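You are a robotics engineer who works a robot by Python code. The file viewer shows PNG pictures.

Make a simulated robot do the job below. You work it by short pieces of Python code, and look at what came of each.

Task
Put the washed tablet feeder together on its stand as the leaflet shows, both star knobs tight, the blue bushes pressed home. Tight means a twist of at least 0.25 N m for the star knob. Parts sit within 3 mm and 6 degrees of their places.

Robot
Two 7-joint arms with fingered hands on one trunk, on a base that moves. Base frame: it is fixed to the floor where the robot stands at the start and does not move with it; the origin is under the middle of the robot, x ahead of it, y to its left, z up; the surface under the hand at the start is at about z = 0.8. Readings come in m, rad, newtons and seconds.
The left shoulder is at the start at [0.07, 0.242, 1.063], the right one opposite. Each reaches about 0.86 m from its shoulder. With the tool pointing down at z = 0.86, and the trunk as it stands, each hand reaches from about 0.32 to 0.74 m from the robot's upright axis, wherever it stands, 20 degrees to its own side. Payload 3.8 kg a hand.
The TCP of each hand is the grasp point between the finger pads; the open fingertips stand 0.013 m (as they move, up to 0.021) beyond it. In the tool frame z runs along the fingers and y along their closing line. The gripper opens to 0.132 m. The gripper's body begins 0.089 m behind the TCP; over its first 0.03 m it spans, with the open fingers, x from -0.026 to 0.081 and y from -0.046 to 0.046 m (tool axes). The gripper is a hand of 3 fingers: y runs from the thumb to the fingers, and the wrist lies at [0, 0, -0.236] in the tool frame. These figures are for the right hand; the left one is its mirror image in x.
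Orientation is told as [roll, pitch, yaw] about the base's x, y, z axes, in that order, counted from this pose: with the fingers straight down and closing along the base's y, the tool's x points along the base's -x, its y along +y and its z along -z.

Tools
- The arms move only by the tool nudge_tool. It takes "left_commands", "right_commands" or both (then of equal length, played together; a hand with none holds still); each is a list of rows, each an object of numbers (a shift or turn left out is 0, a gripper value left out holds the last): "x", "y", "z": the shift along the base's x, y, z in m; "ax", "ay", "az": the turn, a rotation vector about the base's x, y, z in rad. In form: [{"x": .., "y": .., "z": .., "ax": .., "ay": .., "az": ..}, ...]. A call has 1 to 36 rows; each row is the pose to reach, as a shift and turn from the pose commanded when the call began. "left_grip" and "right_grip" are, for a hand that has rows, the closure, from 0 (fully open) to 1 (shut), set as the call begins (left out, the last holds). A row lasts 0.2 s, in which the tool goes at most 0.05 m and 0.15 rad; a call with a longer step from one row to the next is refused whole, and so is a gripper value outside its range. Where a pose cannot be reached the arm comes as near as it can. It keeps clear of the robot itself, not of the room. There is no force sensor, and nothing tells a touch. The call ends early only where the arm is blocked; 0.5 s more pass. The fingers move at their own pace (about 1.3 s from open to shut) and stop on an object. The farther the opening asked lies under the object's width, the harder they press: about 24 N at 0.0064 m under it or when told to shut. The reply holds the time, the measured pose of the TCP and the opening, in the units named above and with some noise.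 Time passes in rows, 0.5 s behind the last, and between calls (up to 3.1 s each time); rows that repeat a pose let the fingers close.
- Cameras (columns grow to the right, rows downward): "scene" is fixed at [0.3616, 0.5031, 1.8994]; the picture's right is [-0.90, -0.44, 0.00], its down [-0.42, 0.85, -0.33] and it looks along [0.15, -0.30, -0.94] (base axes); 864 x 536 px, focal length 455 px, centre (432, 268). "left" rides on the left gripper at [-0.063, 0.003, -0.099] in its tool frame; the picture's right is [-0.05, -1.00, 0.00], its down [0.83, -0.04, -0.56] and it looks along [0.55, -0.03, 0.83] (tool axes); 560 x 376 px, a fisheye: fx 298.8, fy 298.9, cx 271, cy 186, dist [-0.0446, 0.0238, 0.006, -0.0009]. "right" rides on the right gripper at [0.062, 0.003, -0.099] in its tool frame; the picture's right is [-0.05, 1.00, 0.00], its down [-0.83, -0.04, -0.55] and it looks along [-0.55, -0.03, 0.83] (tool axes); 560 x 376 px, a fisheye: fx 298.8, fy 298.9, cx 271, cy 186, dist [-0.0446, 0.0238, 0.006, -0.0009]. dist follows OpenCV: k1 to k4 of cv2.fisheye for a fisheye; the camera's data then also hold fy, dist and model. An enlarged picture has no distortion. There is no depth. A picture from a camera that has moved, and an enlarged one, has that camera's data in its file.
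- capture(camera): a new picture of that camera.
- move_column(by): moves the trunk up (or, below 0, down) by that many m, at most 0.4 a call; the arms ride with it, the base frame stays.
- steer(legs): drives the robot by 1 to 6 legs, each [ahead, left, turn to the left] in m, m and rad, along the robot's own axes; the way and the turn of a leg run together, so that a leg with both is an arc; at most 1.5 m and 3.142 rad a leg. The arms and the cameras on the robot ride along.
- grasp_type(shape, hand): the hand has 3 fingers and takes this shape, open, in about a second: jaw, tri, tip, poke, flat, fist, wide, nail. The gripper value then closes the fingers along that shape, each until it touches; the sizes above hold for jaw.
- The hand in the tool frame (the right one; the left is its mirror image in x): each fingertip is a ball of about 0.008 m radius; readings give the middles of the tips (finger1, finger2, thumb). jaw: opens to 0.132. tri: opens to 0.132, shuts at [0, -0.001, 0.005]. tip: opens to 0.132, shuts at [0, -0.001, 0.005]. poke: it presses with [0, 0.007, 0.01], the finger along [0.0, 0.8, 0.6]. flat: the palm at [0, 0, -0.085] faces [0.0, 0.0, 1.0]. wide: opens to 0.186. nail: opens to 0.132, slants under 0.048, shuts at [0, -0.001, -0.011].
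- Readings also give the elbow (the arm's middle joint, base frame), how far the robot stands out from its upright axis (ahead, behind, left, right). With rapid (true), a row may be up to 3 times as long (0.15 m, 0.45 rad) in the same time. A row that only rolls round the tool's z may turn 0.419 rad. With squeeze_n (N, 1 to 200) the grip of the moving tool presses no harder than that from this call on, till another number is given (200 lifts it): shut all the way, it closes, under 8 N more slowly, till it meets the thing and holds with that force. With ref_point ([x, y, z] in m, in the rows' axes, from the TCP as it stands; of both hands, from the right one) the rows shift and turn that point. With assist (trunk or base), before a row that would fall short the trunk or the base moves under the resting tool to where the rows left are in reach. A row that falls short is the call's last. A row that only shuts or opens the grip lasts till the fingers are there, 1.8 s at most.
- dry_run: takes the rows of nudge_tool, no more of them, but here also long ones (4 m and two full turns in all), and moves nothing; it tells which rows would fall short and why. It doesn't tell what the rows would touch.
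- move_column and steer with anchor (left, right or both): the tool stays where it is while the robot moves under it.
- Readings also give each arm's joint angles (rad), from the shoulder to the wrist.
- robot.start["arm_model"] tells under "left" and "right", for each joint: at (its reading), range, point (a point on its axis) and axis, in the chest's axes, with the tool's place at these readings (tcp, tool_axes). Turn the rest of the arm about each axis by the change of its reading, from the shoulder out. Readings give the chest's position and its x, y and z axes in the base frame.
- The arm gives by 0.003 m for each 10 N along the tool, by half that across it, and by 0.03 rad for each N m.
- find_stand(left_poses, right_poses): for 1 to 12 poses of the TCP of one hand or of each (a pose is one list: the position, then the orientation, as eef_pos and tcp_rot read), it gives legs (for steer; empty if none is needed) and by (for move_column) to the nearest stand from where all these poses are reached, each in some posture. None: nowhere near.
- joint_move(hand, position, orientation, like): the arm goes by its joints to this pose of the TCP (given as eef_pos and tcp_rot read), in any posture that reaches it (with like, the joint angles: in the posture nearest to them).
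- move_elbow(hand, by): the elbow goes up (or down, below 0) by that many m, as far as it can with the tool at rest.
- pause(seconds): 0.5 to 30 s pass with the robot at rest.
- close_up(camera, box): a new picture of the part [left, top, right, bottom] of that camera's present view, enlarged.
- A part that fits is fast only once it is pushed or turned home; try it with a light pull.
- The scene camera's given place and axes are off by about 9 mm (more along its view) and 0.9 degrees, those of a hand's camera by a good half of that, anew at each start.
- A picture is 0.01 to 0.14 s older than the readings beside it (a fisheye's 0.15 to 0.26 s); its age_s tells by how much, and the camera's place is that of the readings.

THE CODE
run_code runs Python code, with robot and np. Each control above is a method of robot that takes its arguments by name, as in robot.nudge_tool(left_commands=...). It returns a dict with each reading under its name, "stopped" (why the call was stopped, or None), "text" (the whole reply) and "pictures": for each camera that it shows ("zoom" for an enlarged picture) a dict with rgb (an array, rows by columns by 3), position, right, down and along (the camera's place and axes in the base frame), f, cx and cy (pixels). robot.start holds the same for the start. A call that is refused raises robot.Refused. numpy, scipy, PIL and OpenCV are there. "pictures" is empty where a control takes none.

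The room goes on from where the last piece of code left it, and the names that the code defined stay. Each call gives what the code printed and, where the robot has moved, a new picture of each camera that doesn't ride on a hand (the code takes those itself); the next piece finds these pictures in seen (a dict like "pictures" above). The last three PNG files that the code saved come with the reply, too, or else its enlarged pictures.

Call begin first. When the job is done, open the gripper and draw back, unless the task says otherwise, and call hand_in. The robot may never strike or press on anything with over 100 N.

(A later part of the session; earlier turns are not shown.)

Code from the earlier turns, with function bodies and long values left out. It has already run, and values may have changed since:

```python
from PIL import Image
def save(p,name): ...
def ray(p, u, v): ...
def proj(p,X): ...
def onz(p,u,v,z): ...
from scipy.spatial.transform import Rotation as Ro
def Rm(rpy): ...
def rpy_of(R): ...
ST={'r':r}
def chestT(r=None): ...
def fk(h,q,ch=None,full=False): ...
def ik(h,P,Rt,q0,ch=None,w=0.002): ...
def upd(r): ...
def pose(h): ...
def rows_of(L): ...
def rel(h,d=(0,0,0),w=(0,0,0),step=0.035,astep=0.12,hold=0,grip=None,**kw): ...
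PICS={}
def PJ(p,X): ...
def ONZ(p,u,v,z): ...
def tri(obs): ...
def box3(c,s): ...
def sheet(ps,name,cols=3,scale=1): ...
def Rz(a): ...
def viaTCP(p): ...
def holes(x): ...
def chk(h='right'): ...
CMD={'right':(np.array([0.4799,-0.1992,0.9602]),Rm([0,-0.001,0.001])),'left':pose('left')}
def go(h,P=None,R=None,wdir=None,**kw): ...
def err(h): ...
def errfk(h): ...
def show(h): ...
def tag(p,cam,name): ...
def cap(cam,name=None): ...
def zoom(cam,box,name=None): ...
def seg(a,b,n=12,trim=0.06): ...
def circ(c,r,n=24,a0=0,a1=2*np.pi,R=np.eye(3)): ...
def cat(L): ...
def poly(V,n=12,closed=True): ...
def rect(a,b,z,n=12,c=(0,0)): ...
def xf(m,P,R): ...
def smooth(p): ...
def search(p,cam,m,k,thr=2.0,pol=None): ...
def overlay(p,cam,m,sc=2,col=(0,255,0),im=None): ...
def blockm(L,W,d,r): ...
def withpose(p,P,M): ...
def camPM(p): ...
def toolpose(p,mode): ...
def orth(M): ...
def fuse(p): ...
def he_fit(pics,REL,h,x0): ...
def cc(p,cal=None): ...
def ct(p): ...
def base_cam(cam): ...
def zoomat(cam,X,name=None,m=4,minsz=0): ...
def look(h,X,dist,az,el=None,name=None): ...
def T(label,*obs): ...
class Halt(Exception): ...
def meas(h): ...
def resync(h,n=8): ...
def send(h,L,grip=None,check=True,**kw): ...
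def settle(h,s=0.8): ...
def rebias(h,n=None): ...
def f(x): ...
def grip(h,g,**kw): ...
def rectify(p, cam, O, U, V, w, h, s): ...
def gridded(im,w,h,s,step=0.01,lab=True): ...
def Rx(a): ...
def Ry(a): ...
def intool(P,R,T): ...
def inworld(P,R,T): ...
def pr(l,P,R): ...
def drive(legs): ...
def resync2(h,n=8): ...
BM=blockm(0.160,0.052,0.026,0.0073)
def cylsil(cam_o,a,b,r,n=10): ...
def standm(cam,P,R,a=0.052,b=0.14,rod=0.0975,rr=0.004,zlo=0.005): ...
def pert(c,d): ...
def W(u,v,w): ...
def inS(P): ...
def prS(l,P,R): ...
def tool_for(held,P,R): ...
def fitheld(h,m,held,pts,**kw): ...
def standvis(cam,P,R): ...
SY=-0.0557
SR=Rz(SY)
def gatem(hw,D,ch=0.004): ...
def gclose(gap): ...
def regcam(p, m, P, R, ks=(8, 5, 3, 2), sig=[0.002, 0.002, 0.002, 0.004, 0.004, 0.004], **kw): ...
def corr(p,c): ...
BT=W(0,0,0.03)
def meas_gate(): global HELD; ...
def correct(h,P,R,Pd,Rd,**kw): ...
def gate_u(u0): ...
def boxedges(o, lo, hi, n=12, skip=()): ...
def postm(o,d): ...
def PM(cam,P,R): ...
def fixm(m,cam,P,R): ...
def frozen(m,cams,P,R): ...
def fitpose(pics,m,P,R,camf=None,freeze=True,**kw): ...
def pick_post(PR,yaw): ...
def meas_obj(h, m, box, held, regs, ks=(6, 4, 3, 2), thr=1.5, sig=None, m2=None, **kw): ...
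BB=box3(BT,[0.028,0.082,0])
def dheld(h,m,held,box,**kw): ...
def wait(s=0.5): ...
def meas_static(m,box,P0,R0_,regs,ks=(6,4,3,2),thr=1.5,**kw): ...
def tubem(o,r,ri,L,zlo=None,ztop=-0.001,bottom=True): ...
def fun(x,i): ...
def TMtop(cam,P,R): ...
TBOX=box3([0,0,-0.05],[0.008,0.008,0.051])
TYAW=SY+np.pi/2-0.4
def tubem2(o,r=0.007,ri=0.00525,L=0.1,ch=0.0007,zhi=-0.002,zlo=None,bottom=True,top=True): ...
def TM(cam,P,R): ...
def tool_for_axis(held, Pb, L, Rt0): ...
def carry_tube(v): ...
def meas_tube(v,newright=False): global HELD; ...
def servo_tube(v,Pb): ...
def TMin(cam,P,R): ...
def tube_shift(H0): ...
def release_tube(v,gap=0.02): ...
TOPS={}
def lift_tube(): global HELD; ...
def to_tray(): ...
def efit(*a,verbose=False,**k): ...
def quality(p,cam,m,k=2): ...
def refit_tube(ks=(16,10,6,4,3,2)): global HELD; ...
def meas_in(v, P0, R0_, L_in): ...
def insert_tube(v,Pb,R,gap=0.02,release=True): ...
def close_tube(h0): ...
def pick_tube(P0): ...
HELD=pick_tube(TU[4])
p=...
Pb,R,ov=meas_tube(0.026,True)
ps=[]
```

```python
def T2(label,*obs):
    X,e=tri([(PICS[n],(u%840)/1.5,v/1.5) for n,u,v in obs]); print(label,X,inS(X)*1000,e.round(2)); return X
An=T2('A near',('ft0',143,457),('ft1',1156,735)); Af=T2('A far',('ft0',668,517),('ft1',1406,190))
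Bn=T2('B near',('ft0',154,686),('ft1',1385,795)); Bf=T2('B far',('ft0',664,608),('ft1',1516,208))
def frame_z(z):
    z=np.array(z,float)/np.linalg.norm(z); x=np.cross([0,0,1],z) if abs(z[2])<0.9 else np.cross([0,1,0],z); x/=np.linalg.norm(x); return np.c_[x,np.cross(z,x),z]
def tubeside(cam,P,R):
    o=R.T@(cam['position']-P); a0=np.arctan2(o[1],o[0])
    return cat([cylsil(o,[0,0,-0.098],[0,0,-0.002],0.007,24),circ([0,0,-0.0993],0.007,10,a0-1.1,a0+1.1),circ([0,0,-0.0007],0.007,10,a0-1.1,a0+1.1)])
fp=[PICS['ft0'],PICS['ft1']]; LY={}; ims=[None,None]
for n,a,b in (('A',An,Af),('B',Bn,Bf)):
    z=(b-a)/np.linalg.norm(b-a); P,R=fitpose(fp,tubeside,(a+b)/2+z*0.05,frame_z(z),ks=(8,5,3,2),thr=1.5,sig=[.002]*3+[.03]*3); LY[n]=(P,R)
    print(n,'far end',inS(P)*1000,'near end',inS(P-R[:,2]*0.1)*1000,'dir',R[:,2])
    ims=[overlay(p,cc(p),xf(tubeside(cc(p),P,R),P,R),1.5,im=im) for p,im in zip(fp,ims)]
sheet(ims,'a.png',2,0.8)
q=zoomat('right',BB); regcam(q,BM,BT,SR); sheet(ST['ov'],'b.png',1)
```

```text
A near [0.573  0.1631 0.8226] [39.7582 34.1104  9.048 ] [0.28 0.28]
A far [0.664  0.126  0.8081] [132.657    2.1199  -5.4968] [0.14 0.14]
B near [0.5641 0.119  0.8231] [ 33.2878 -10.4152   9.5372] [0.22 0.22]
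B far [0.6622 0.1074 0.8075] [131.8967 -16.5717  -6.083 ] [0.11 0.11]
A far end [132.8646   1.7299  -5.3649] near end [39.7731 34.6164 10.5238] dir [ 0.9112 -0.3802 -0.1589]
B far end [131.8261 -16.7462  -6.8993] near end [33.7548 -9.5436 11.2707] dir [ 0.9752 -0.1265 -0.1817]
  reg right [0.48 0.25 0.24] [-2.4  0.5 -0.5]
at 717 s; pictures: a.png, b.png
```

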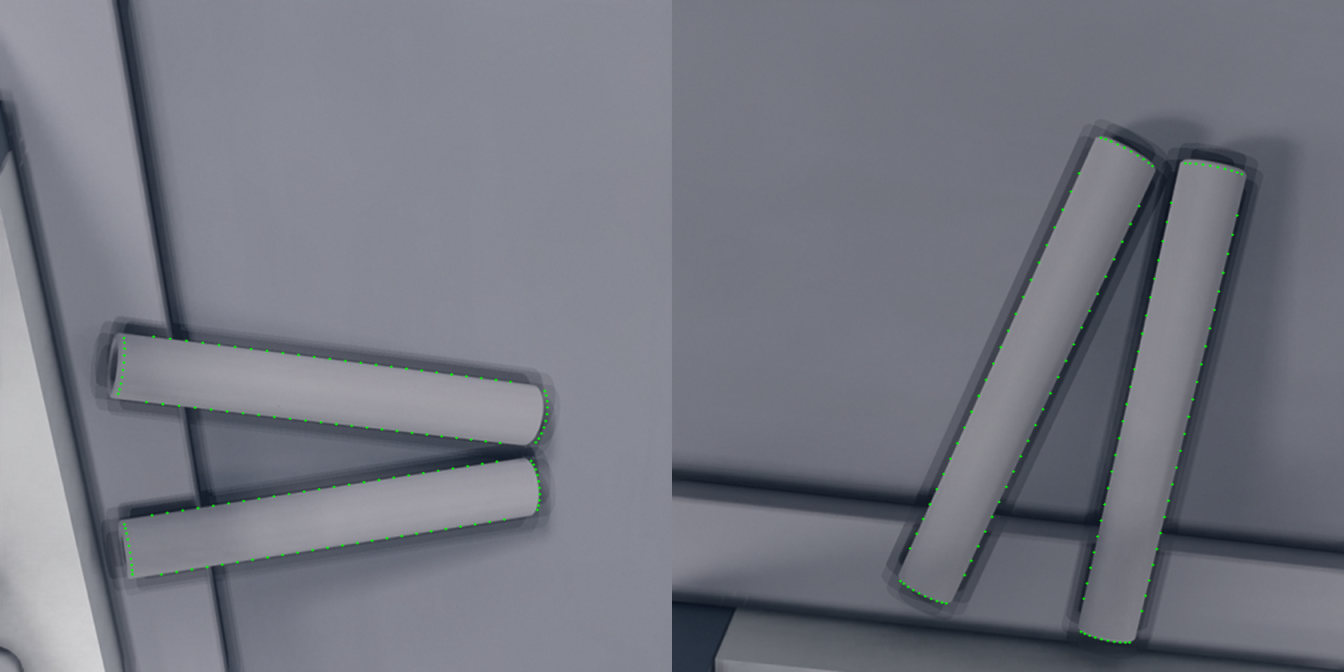

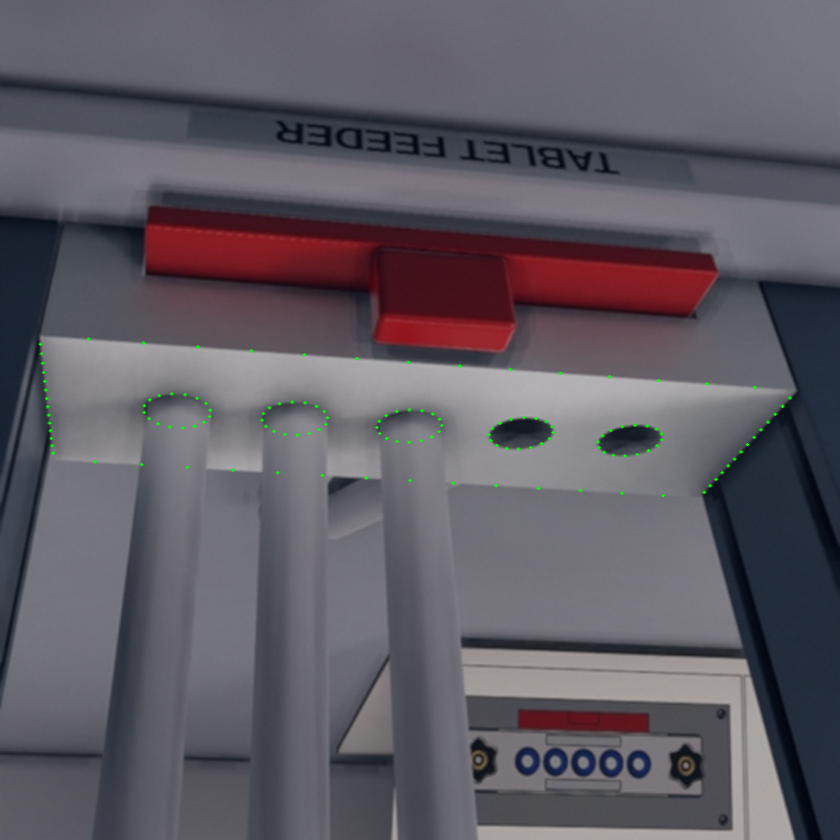

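```python
go('right',W(-0.115,-0.06,0.2),SR@Rm([0,0,0])); go('right',[0.5,-0.12,1.03],[0,0,-1.2]); settle('right')
def side_pose(P,R,s):
    d=R[:,2]; x=-d; z=np.array([0,0,-1.]); z=z-x*(x@z); z/=np.linalg.norm(z); Rt=np.c_[x,np.cross(z,x),z]
    c=P-d*(0.1-s); return c-Rt@[0,-0.0003,0.004],Rt
def hover_side(n,s):
    P,R=LY[n]; Pg,Rt=side_pose(P,R,s)
    go('left',Pg-Rt[:,2]*0.17,Rt,grip=gclose(0.019),squeeze_n=200); go('left',Pg-Rt[:,2]*0.03,step=0.02); settle('left'); show('left')
    p=zoomat('left',TBOX@R.T+P); P2,R2=fitpose([p],tubeside,P,R,ks=(10,6,4,3,2),thr=1.5,free=(0,1,5),sig=[.002]*3+[.03]*3); print((P2-P)*1000,(fuse(p)[0]-CMD['left'][0])*1000)
    sheet(ST['ov']+[cap('left')],'a.png',2); Pg,Rt=side_pose(P2,R2,s); return Pg-(fuse(p)[0]-CMD['left'][0])*[1,1,0],Rt,P2,R2
Pg,Rt,P2,R2=hover_side('A',0.035)
```

```text
left cmd [0.61   0.1485 0.8521] [-0.     0.16  -0.395] err [-1.7 -0.8 -0.5 -0.2 -0.5  2.3] gap 0.0187 q [ 2.18  0.66 -1.6   1.28 -1.22  1.52 -0.93] t 725.1
[ 0.2128 -0.2681  0.    ] [-0.8615 -0.3038 -0.1884]
at 725 s; pictures: scene, a.png
```

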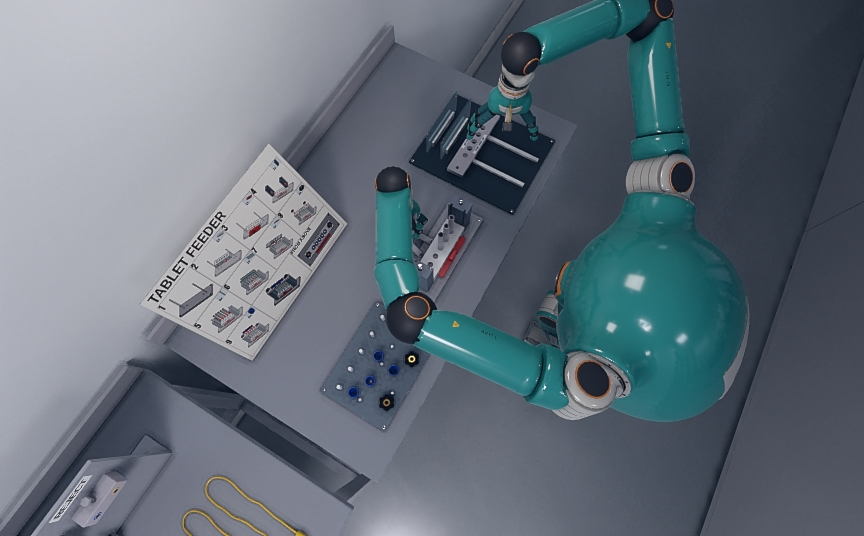

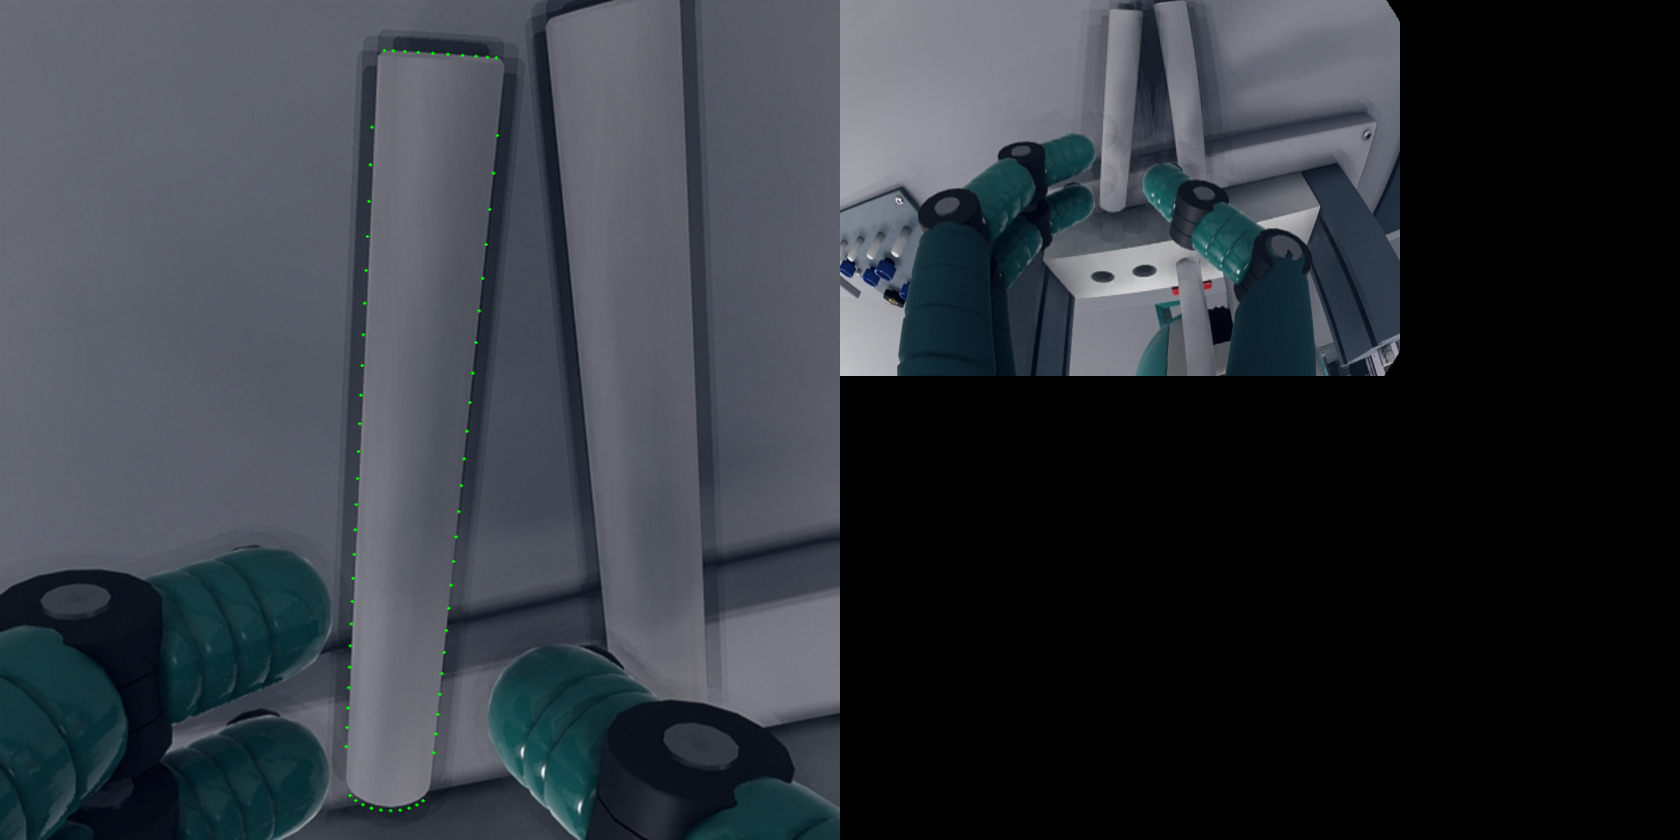

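```python
def grab_side(Pg,Rt,P2,R2):
    go('left',Pg,Rt,step=0.005); wait(0.6); a=cap('left')
    print(grip('left',1.0,squeeze_n=10)); wait(0.8); b=cap('left')
    h0=intool(P2,R2,(Pg,Rt)); rel('left',-Rt[:,2]*0.02,step=0.004); settle('left')
    m=lambda c,P,R:cat([cylsil(R.T@(c['position']-P),[0,0,-0.045],[0,0,-0.002],0.007,20),cylsil(R.T@(c['position']-P),[0,0,-0.098],[0,0,-0.085],0.007,6)])
    H,p=fitheld('left',m,h0,TBOX,ks=(20,12,8,5,3,2),thr=1.5,sig=[.0005,.003,.003,.001,.05,.05]); print(H[0]*1000,H[1][:,2],h0[0]*1000,np.ravel(ST['r']['left_fingertips']))
    sheet([a,b]+ST['ov'],'a.png',3,0.7); return H
HL=grab_side(Pg,Rt,P2,R2)
```

```text
(0.0103, array([[-0.0118,  0.0115,  0.0054],
       [ 0.0131,  0.012 ,  0.0046],
       [ 0.0009, -0.0137,  0.0037]]))
[-64.3304  -0.9966   7.3574] [-0.9997 -0.0067  0.0218] [-64.3309  -0.9125   4.1077] [-0.0118  0.0115  0.0054  0.0131  0.012   0.0046 -0.0004 -0.0139  0.0039]
at 731 s; pictures: scene, a.png
```

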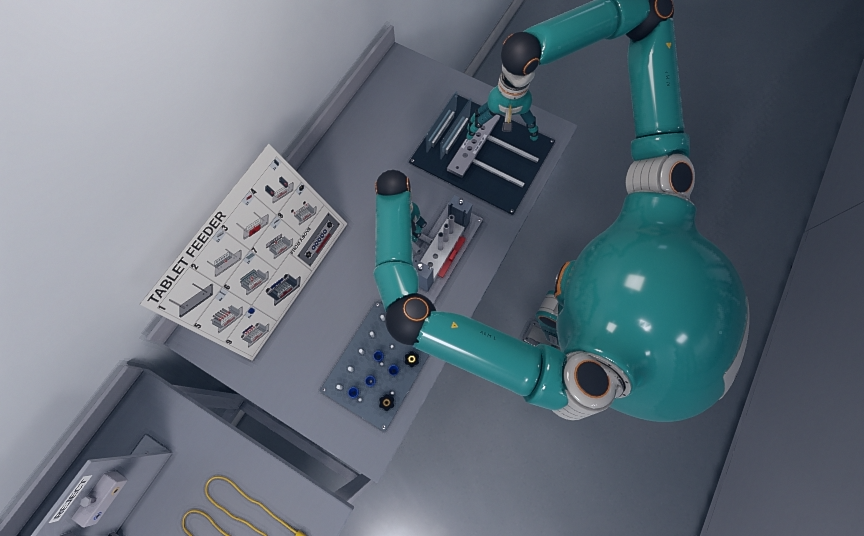

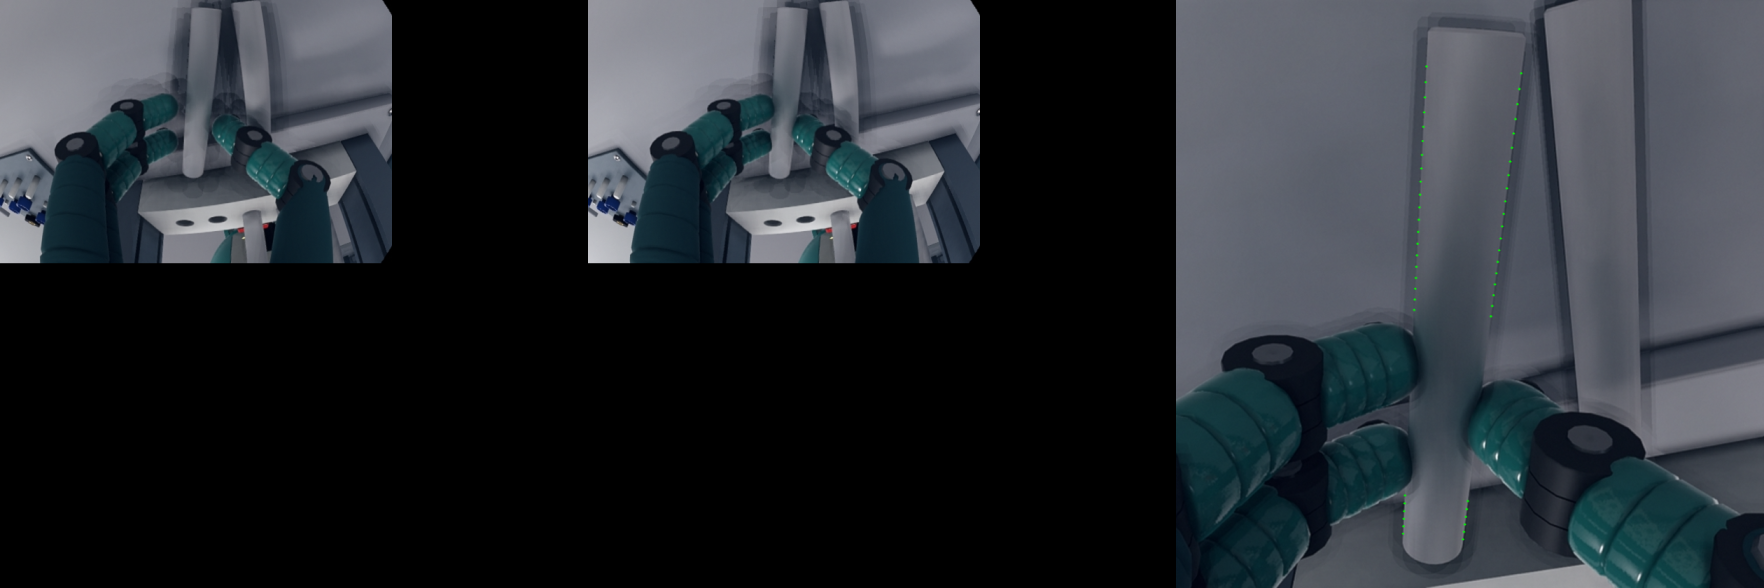

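```python
RH=np.c_[[0,0,-1.],[1,0,0],[0,-1,0]]; RH=Rz(0.25)@RH
HP=np.array([0.665,0.06,0.885])
print(ik('left',HP,RH,np.array([2.0,1.0,-1.5,1.3,0.3,1.3,-1.8])))
def to_handover():
    go('left',[0.63,0.13,0.9],step=0.015); go('left',[0.65,0.1,0.98],[0,0,-1.32],step=0.02,astep=0.08); show('left')
    go('left',[0.665,0.06,0.96],RH,step=0.02,astep=0.08); show('left'); print(ST['r']['left_elbow'])
to_handover(); wait(); save(cap('left'),'a.png')
```

```text
(array([ 1.0294,  0.3494, -0.1823,  1.4876, -1.4316,  0.9302, -2.6843]), np.float64(4.943305652630229e-05), np.float64(0.3177199896216263))
left cmd [0.65 0.1  0.98] [ 0.    0.   -1.32] err [-0.5 -0.3  0.   4.1  0.   2. ] gap 0.0105 q [ 2.32  0.56 -1.43  1.03 -1.28  1.68 -1.91] t 735.3
code89:7: UserWarning: Gimbal lock detected. Setting third angle to zero since it is not possible to uniquely determine all angles.
  go('left',[0.665,0.06,0.96],RH,step=0.02,astep=0.08); show('left'); print(ST['r']['left_elbow'])
left cmd [0.665 0.06  0.96 ] [-1.321 -1.571  0.   ] err [ 0.1  0.5 -0.1 -3.8  0.1  2.8] gap 0.0105 q [ 1.25  0.76 -0.63  1.6  -0.96  0.53 -2.67] t 739.8
[0.3882, 0.492, 0.9056]
at 740 s; pictures: scene, a.png
```

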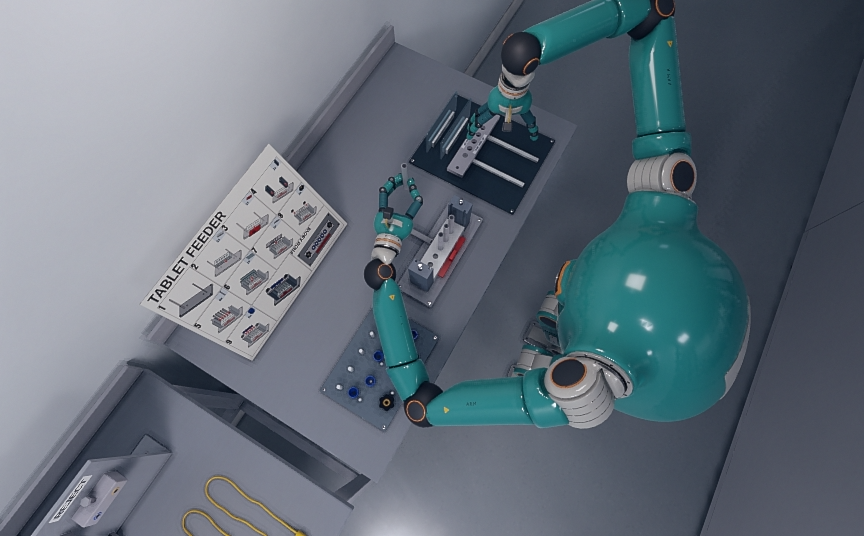

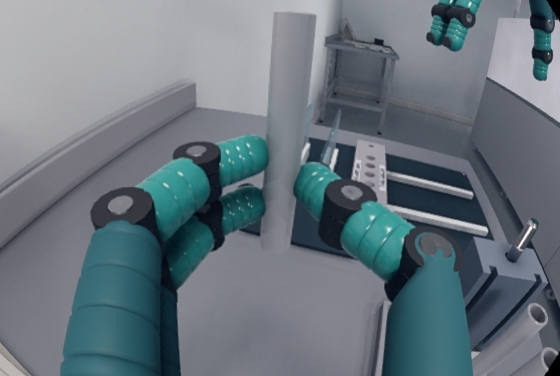

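```python
import inspect
print(HL, CMD, TBOX, BB, ST.keys())
print(ST['r']['left_joints'] if 'left_joints' in ST['r'] else [k for k in ST['r']])
sheet([cap('scene')],'a.png',1,1.5); sheet([cap('left'),cap('right')],'b.png',2,1.3)
```

```text
(array([-0.0643, -0.001 ,  0.0074]), array([[-0.0066, -0.0218, -0.9997],
       [ 1.    ,  0.0035, -0.0067],
       [ 0.0036, -0.9998,  0.0218]])) {'right': (array([ 0.5 , -0.12,  1.03]), array([[-0.3624,  0.932 ,  0.    ],
       [ 0.932 ,  0.3624,  0.    ],
       [-0.    ,  0.    , -1.    ]])), 'left': (array([0.665, 0.06 , 0.96 ]), array([[ 0.    ,  0.9689,  0.2474],
       [-0.    ,  0.2474, -0.9689],
       [-1.    , -0.    ,  0.    ]]))} [[-0.008 -0.008 -0.101]
 [-0.008 -0.008  0.001]
 [-0.008  0.008 -0.101]
 [-0.008  0.008  0.001]
 [ 0.008 -0.008 -0.101]
 [ 0.008 -0.008  0.001]
 [ 0.008  0.008 -0.101]
 [ 0.008  0.008  0.001]] [[0.5034 0.0493 0.8436]
 [0.5034 0.0493 0.8436]
 [0.5034 0.2133 0.8436]
 [0.5034 0.2133 0.8436]
 [0.5594 0.0493 0.8436]
 [0.5594 0.0493 0.8436]
 [0.5594 0.2133 0.8436]
 [0.5594 0.2133 0.8436]] dict_keys(['r', 'warn', 'ov', 'held', 'C', 'ps', 'cr', 'crf', 'crov'])
['stopped', 'text', 'time', 'left_eef_pos', 'left_tcp_rot', 'left_finger_gap', 'left_shape', 'left_fingertips', 'left_joint angles', 'left_elbow', 'right_eef_pos', 'right_tcp_rot', 'right_finger_gap', 'right_shape', 'right_fingertips', 'right_joint angles', 'right_elbow', 'trunk travel left (down, up)', 'robot x, y, heading', 'stands out', 'chest position', 'chest axes', 'pictures']
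at 740 s; pictures: a.png, b.png
```

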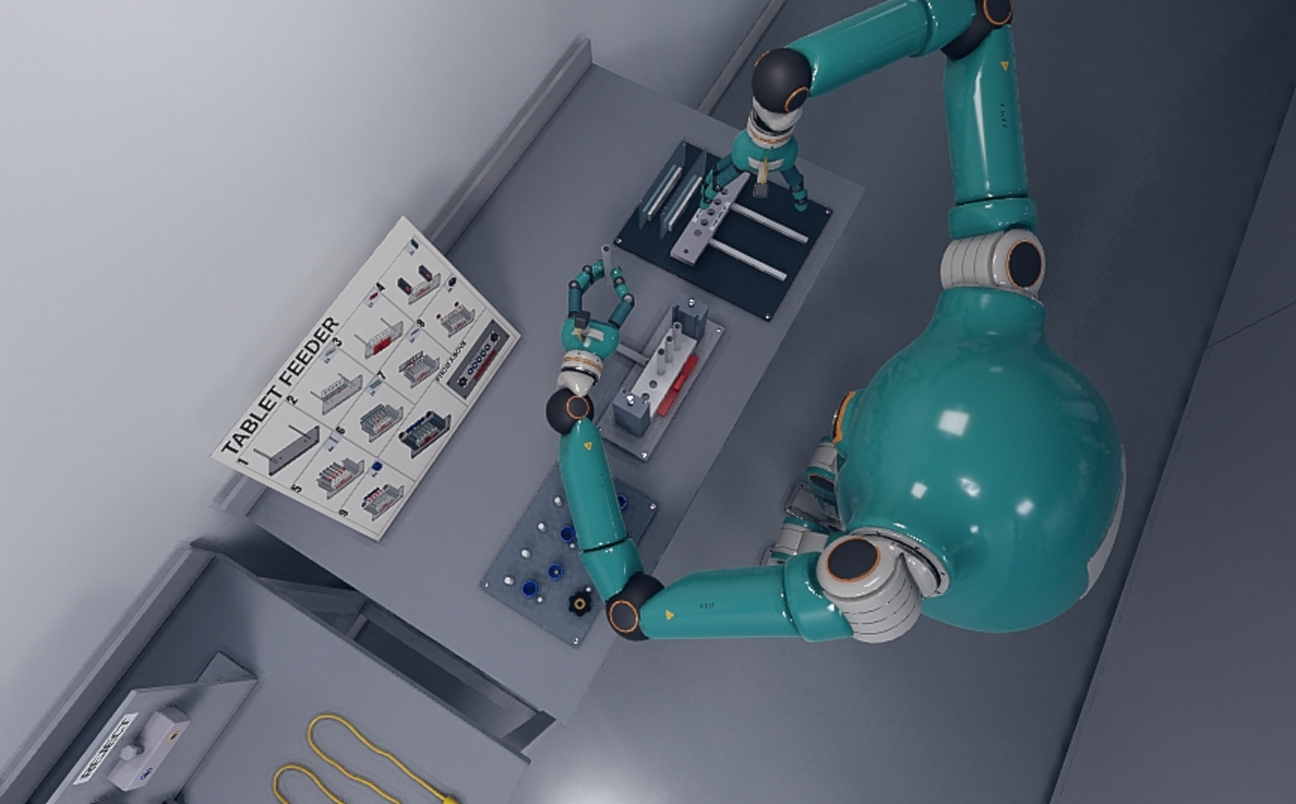

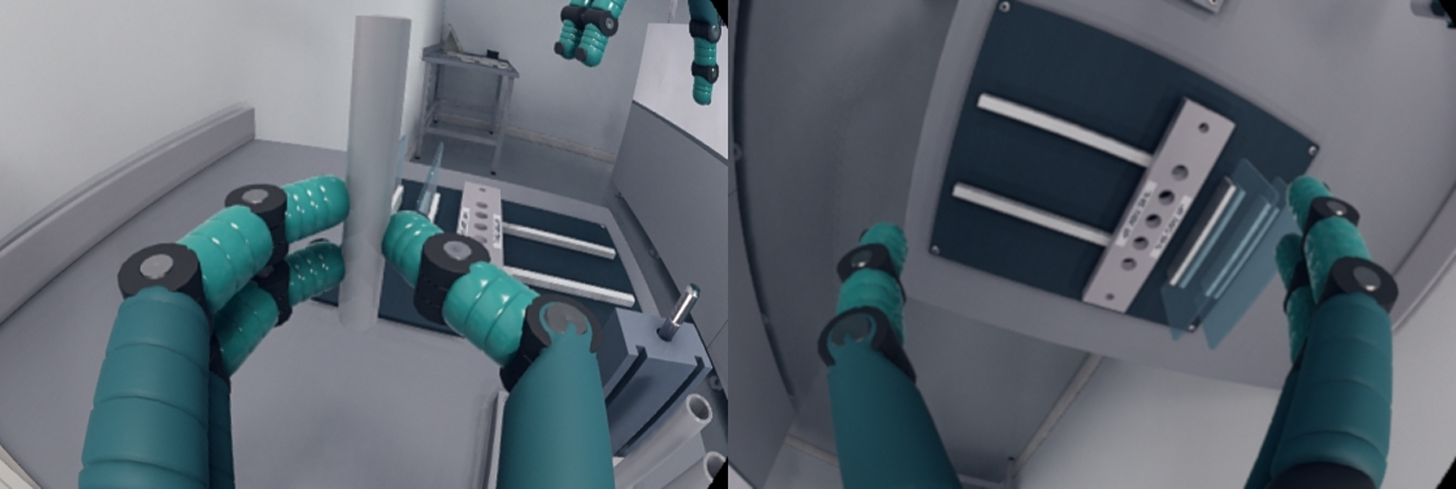

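```python
print(HELD,TYAW)
Ptop,Rtop=inworld(*HL,CMD['left']); print(Ptop,Rtop[:,2])
YR=SY-np.pi/2+0.4
Rr=Rm([0,0,YR])
def dry(h,P,R):
    p,Rc=CMD[h]; d=np.array(P)-p; w=Ro.from_matrix(R@Rc.T).as_rotvec()
    r=robot.dry_run(**{h+'_commands':[dict(x=d[0],y=d[1],z=d[2],ax=w[0],ay=w[1],az=w[2])]}); return r['text'][:400]
print(dry('right',Ptop+[0,0,0.04],Rr)); print(dry('right',Ptop+[0,0,-0.006],Rr)); print(dry('right',W(0,0.052,0.25),Rr)); print(dry('right',W(0,0.052,0.11),Rr))
print(ST['r']['left_joint angles'],ST['r']['right_joint angles'])
```

```text
(array([ 0.0002,  0.0041, -0.0058]), array([[-0.4404, -0.8978,  0.0036],
       [-0.8975,  0.4401, -0.0294],
       [ 0.0248, -0.0162, -0.9996]])) 1.1150963267948963
[0.6659 0.0526 1.0243] [-0.0011 -0.0228  0.9997]
every row is in reach
right fingertips at the last pose, as now bent (base frame): [[0.731, 0.089, 1.059], [0.74, 0.066, 1.06], [0.595, 0.027, 1.061]]
every row is in reach
right fingertips at the last pose, as now bent (base frame): [[0.731, 0.089, 1.013], [0.74, 0.066, 1.014], [0.595, 0.027, 1.015]]
every row is in reach
right fingertips at the last pose, as now bent (base frame): [[0.6, 0.22, 1.058], [0.608, 0.197, 1.059], [0.464, 0.158, 1.06]]
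every row is in reach
right fingertips at the last pose, as now bent (base frame): [[0.6, 0.22, 0.918], [0.608, 0.197, 0.919], [0.464, 0.158, 0.92]]
[1.255, 0.759, -0.634, 1.604, -0.956, 0.527, -2.669] [2.567, 1.471, -1.653, 1.972, 2.084, -1.639, 0.635]
at 740 s; pictures: scene
```

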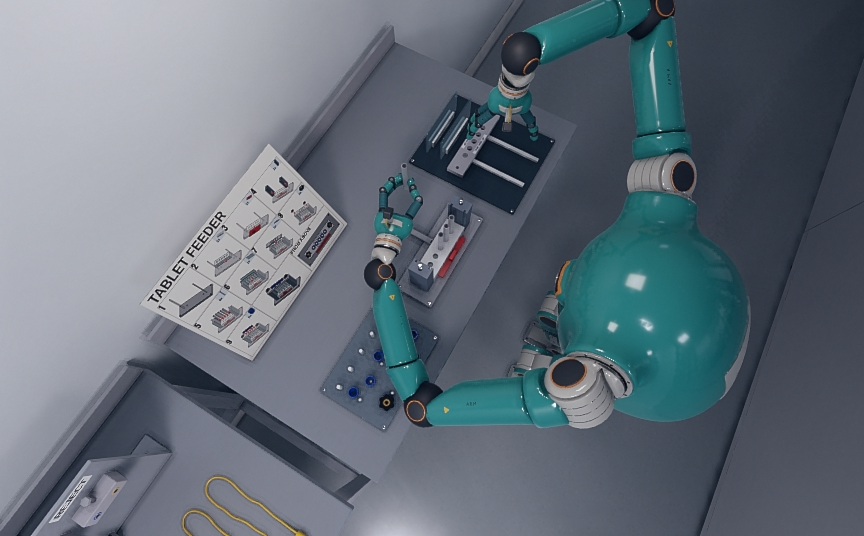

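```python
a=Rtop[:,2]; dR=Ro.from_rotvec(np.cross(a,[0,0,1])).as_matrix()
go('left',CMD['left'][0]+[-0.01,0,-0.01],dR@CMD['left'][1],step=0.01)
Ptop,Rtop=inworld(*HL,CMD['left']); print(Ptop,Rtop[:,2])
Pg=Ptop-Rr@[0,0.003,-0.0055]
go('right',[0.53,-0.08,1.06],Rr,grip=gclose(0.026)); go('right',Pg+[0,0,0.04],Rr,step=0.025); settle('right'); show('right'); show('left')
p=zoomat('right',TBOX@Rtop.T+Ptop)
mtop=lambda c,P,R:tubem2(R.T@(c['position']-P),zhi=-0.002,zlo=0.04,bottom=False)
P,R=fitpose([p],mtop,Ptop,Rtop,free=(0,1),ks=(20,12,8,5,3,2),thr=1.5); print((P-Ptop)*1000)
sheet(ST['ov']+[cap('left'),cap('right')],'a.png',3)
```

```text
[0.6559 0.0541 1.0145] [-0. -0.  1.]
right cmd [0.6531 0.0531 1.049 ] [ 0.     0.    -1.226] err [-0.6 -0.1 -0.3  4.4 -0.5  0.5] gap 0.0263 q [ 2.5   0.72 -1.63  1.04  2.07 -1.7   0.5 ] t 744.8
left cmd [0.655 0.06  0.95 ] [-2.845 -1.548  1.524] err [0.4 0.4 0.4 2.1 0.5 1.8] gap 0.0091 q [ 1.22  0.75 -0.62  1.64 -0.96  0.51 -2.69] t 744.8
[-1.514   0.2501  0.    ]
at 745 s; pictures: scene
```

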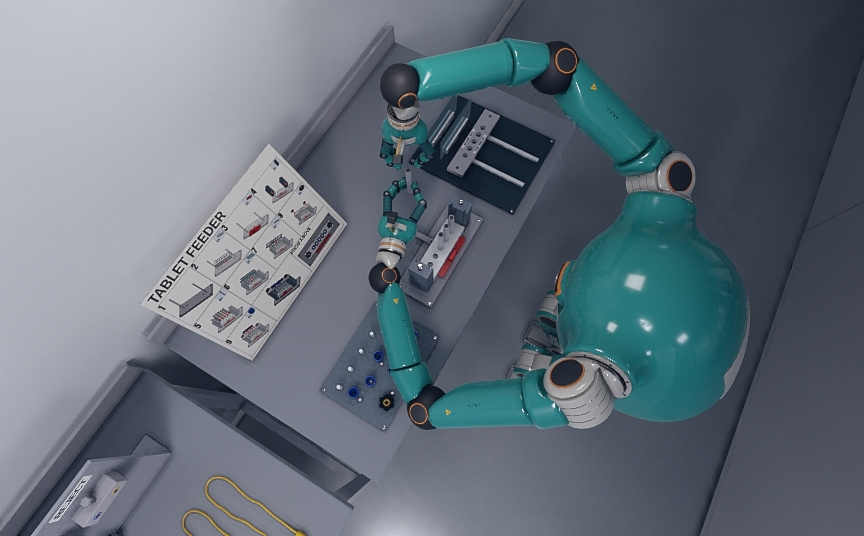

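```python
import os; print(os.getcwd(), os.listdir('.'))
sheet(ST['ov']+[cap('left'),cap('right')],'b.png',3)
```

```text
/workdir/runs/start0 ['now.json', '.link', '.new', 'a.png', '.mark', 'c.png', '.shown', 'printed.txt', 'pics', 'b.png']
at 745 s; pictures: none, as the robot has not moved
```

View /workdir/runs/start0/b.png

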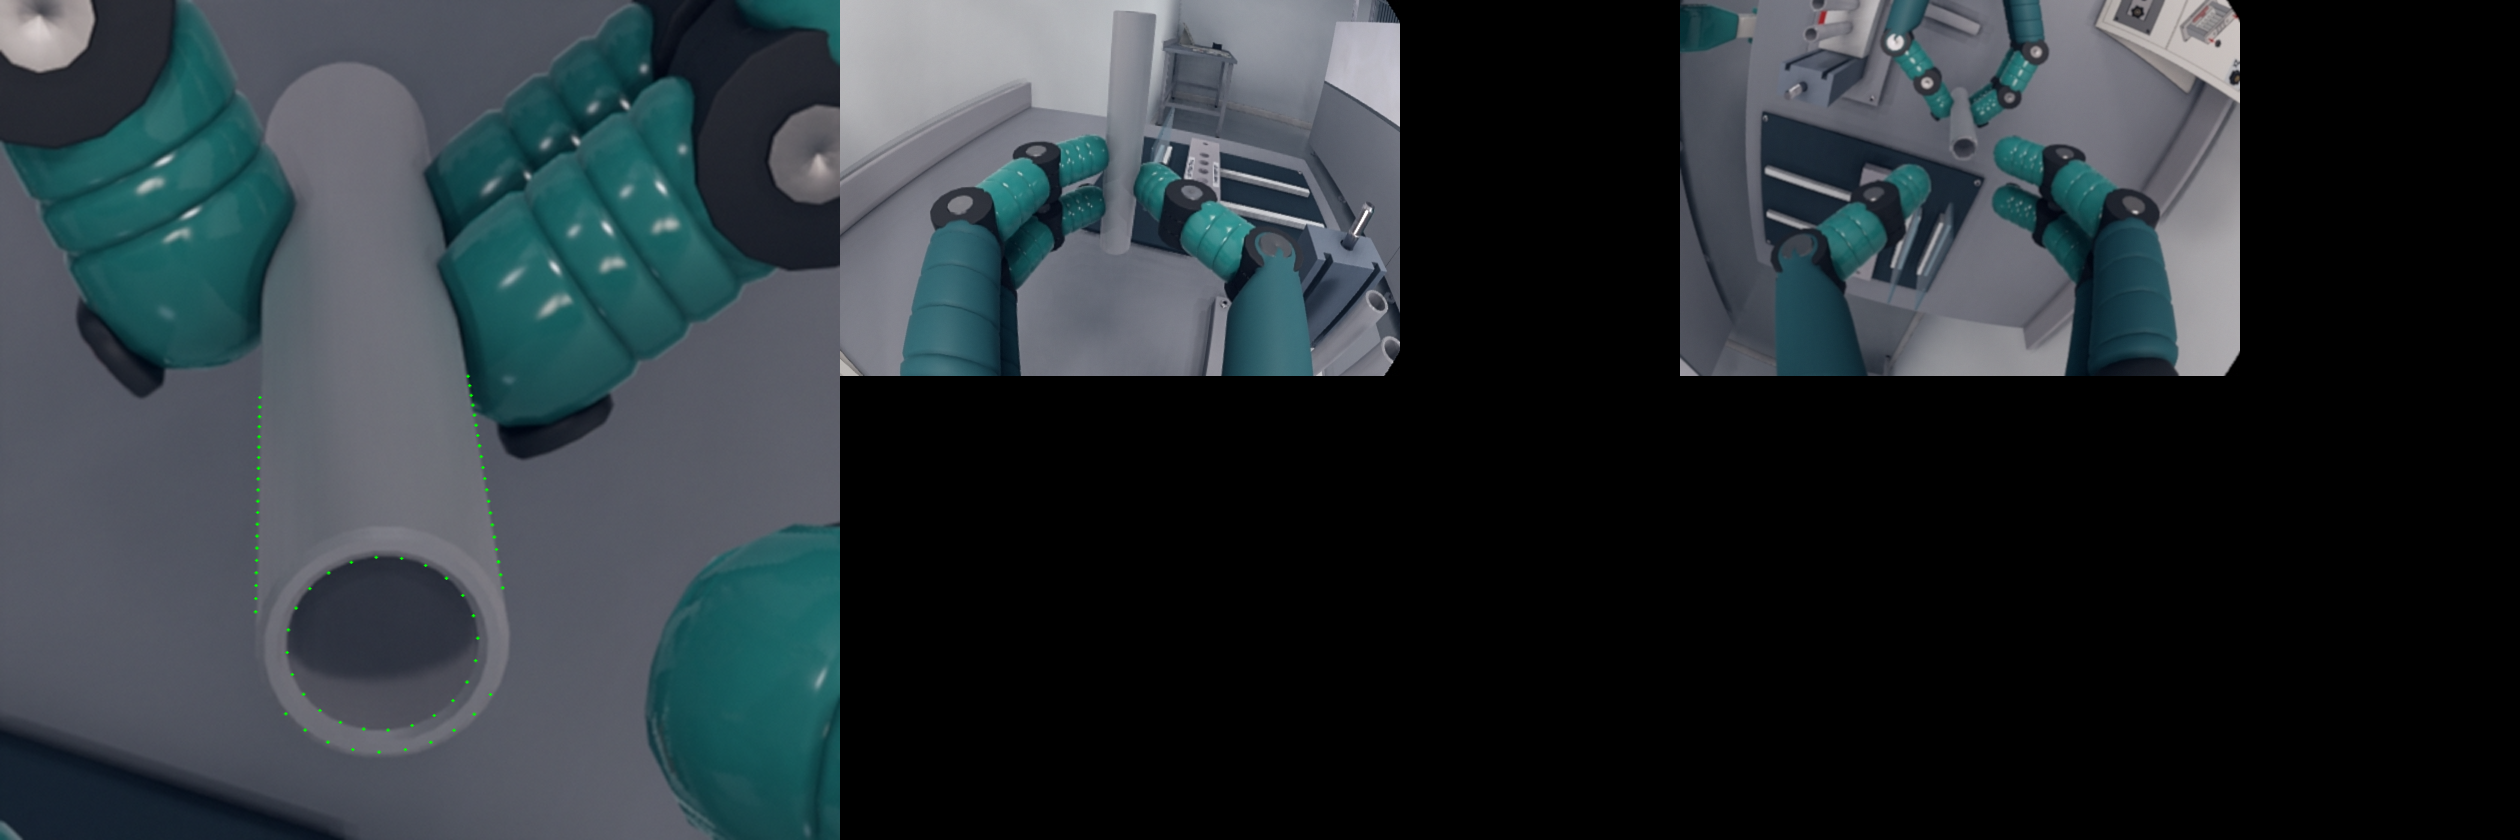

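```python
for f in ['a.png','b.png','c.png']: s=os.stat(f); print(f,s.st_size,s.st_mtime,Image.open(f).size)
sheet([ST['ov'][0]],'c.png',1)
```

```text
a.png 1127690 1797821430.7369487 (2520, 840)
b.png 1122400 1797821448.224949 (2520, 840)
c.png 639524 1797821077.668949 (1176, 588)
at 745 s; pictures: c.png
```

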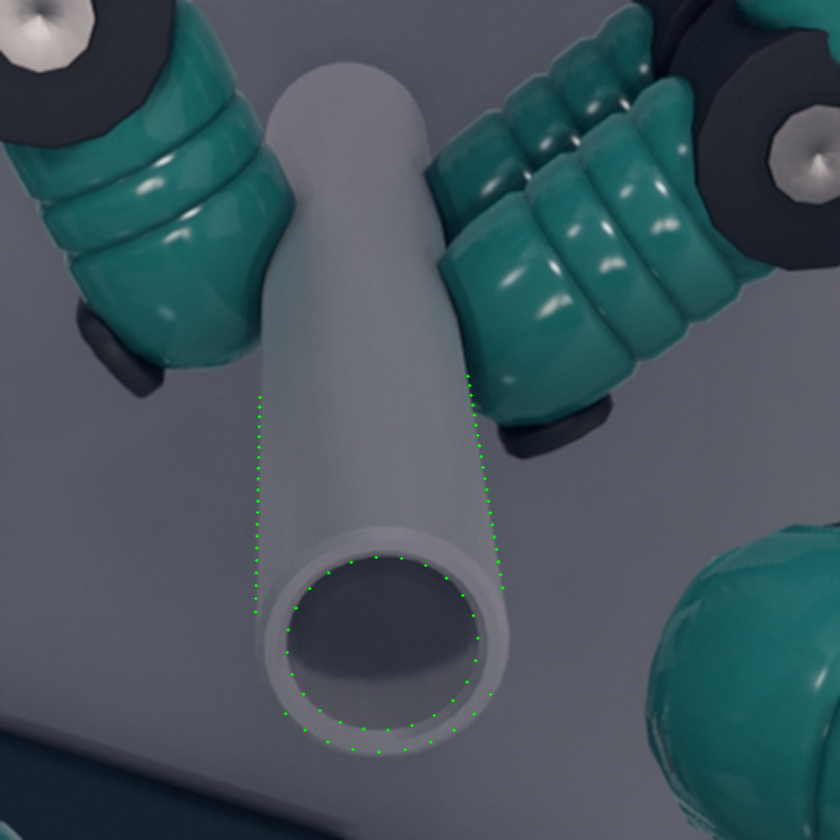

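```python
_sheet=sheet
def sheet(ps,name,cols=3,scale=1):
    ims=[p['rgb'] if isinstance(p,dict) else p for p in ps]; w=max(i.shape[1] for i in ims)*cols; h=max(i.shape[0] for i in ims)*((len(ims)+cols-1)//cols)
    _sheet(ps,name,cols,min(scale,1750/w,1400/h))
def mho(c,P,R):
    o=R.T@(c['position']-P); a0=np.arctan2(o[1],o[0])
    if c['hand']=='right': return tubem2(o,zhi=-0.002,zlo=0.04,bottom=False)
    return cat([cylsil(o,[0,0,-0.045],[0,0,-0.002],0.007,20),cylsil(o,[0,0,-0.098],[0,0,-0.088],0.007,6),circ([0,0,-0.0003],0.0066,10,a0-1.1,a0+1.1)])
def see_ho(P0,R0_):
    a=zoomat('right',TBOX@R0_.T+P0); b=zoomat('left',TBOX@R0_.T+P0)
    P,R=fitpose([a,b],mho,P0,R0_,free=(0,1,2,3,4),ks=(16,10,6,4,3,2),thr=1.5,sig=[.003,.003,.003,.03,.03,1])
    hr=intool(P,R,fuse(a)); hl=intool(P,R,fuse(b)); print('top',P,R[:,2],'in right',hr[0]*1000,hr[1][:,2]*1000,'in left',hl[0]*1000); return P,R,hr,hl
P,R,hr,hl=see_ho(P,R); sheet(ST['ov'],'a.png',2,0.8)
```

```text
top [0.6543 0.0546 1.0152] [-0.0121  0.0319  0.9994] in right [ 0.7975  2.131  33.6466] [  36.5032    1.3272 -999.3327] in left [-64.8871  -2.1379   6.7101]
at 745 s; pictures: a.png
```

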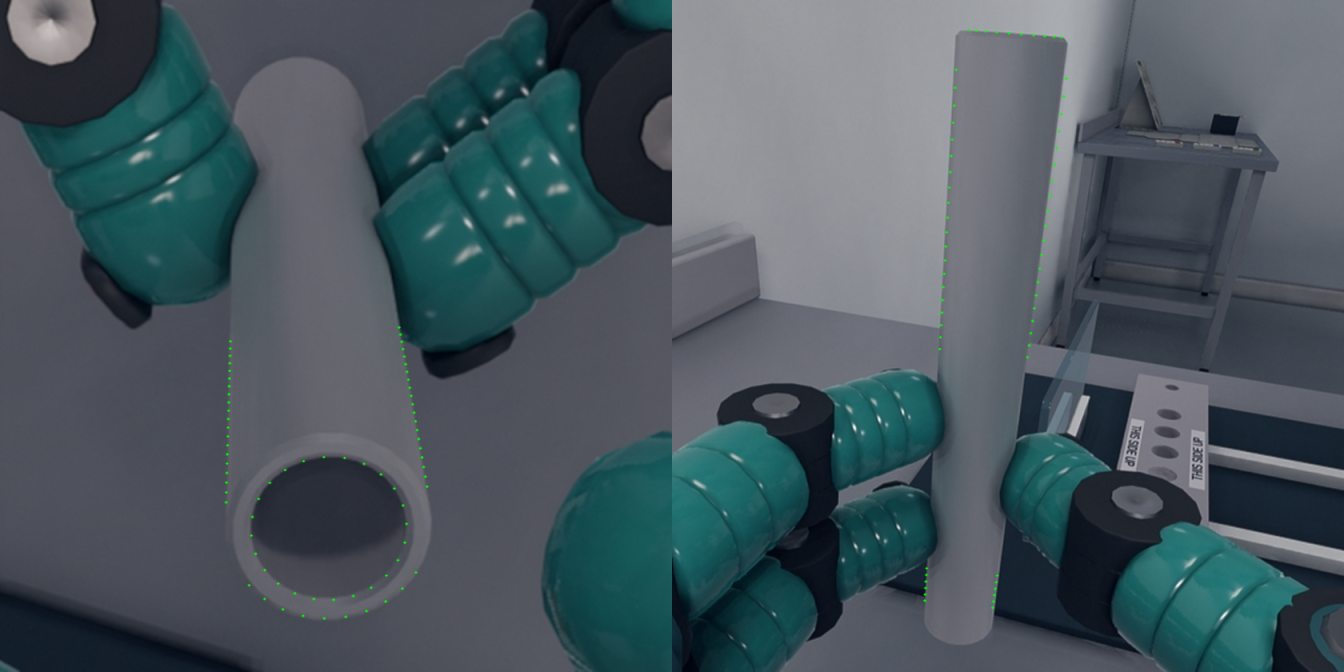

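```python
d=CMD['right'][1]@(hr[0]-[0,0.003,-0.0055]); print(d)
rel('right',d,step=0.008); settle('right')
P,R,hr,hl=see_ho(P,np.eye(3)); sheet(ST['ov'],'a.png',2,0.8)
```

```text
[-0.0011  0.0005 -0.0391]
top [0.6543 0.0564 1.0152] [-0.0271  0.0557  0.9981] in right [ 1.6908  3.5037 -5.1574] [  63.9322   -4.1608 -997.9456] in left [-64.9579  -1.895    4.9577]
at 747 s; pictures: scene, a.png
```

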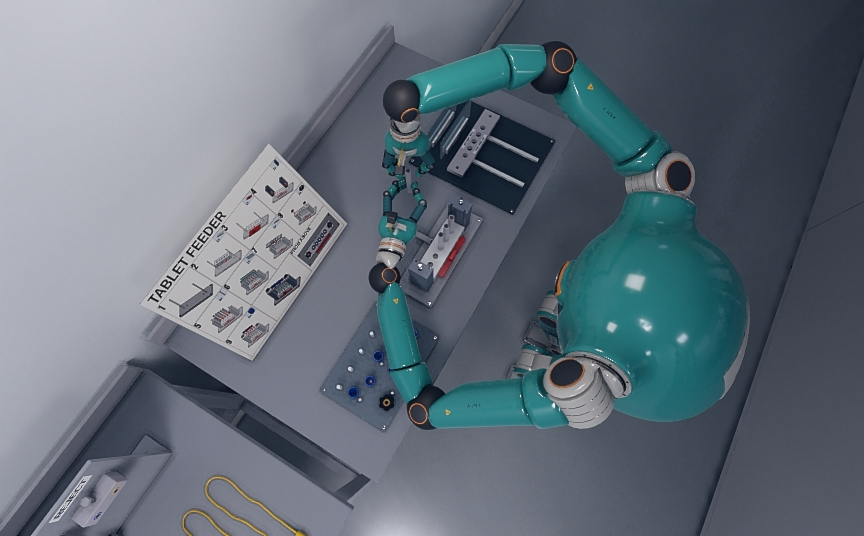

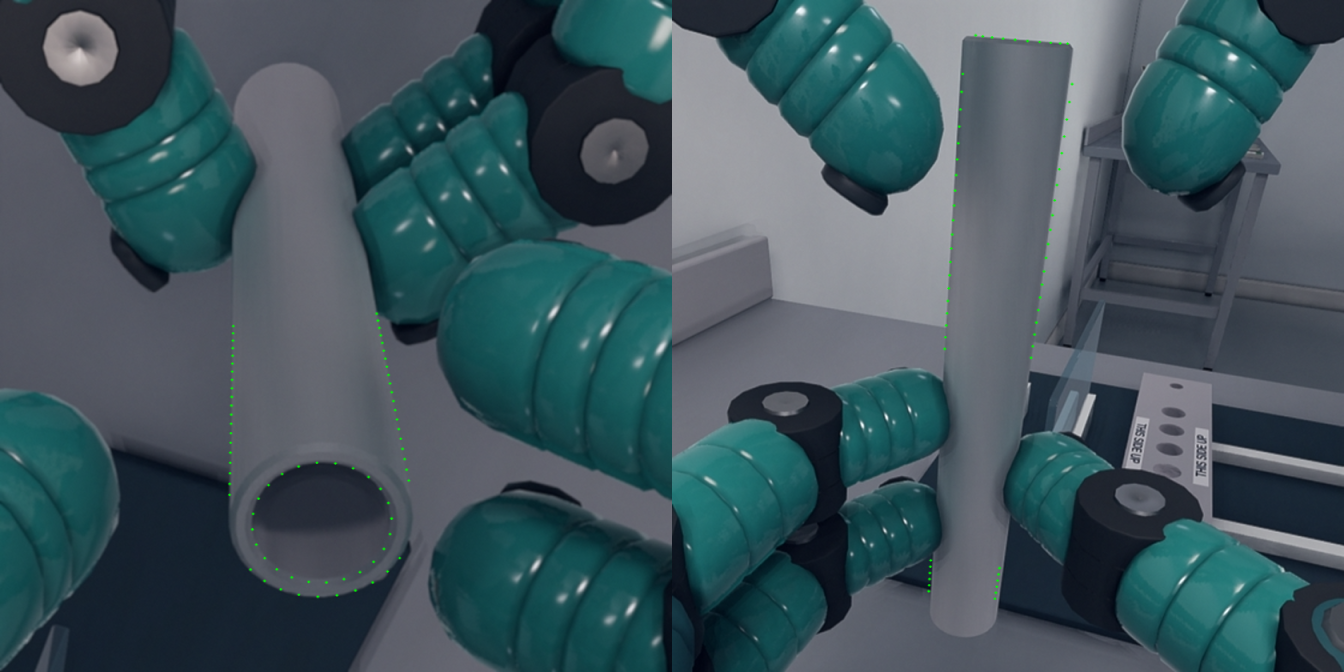

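```python
def mL(c,P,R):
    o=R.T@(c['position']-P); a0=np.arctan2(o[1],o[0])
    return cat([cylsil(o,[0,0,-0.048],[0,0,-0.002],0.007,20),cylsil(o,[0,0,-0.098],[0,0,-0.086],0.007,8),circ([0,0,0],0.0063,10,a0-1.1,a0+1.1),circ([0,0,-0.0993],0.007,14,a0-1.3,a0+1.3)])
def mR(c,P,R):
    o=R.T@(c['position']-P); a0=np.arctan2(o[1],o[0])
    return cat([tubem2(o,zhi=-0.002,zlo=0.04,bottom=True),cylsil(o,[0,0,-0.098],[0,0,-0.088],0.007,6)])
def sep(P0):
    a=zoomat('right',TBOX+P0); b=zoomat('left',TBOX+P0)
    Pl,Rl=fitpose([b],mL,P0,np.eye(3),free=(0,1,2,3,4),ks=(20,16,10,6,4,3,2),thr=1.5); ov=ST['ov']
    Pr_,Rr_=fitpose([a],mR,Pl,Rl,free=(0,1,2,3,4),ks=(20,16,10,6,4,3,2),thr=1.5,sig=[.005,.005,.001,.05,.05,1]); ov=ST['ov']+ov
    print('L',Pl*1000,Rl[:2,2]*1000,'R',Pr_*1000,Rr_[:2,2]*1000); hr=intool(Pr_,Rr_,fuse(a)); hl=intool(Pl,Rl,fuse(b)); print('in right',hr[0]*1000,hr[1][:,2]*1000,'in left',hl[0]*1000,hl[1][:,2]*1000)
    sheet(ov,'a.png',2,0.8); return hr,hl
hr,hl=sep(Ptop)
```

```text
L [ 654.986    54.9746 1014.6944] [-7.839  13.5795] R [ 654.5292   55.7614 1013.9919] [-9.9846 17.9645]
in right [ 1.0285  3.5273 -3.9559] [  22.6177   -0.7582 -999.7439] in left [-64.4283  -1.5553   6.4766] [-999.9168  -11.5778    5.6876]
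at 747 s; pictures: a.png
```

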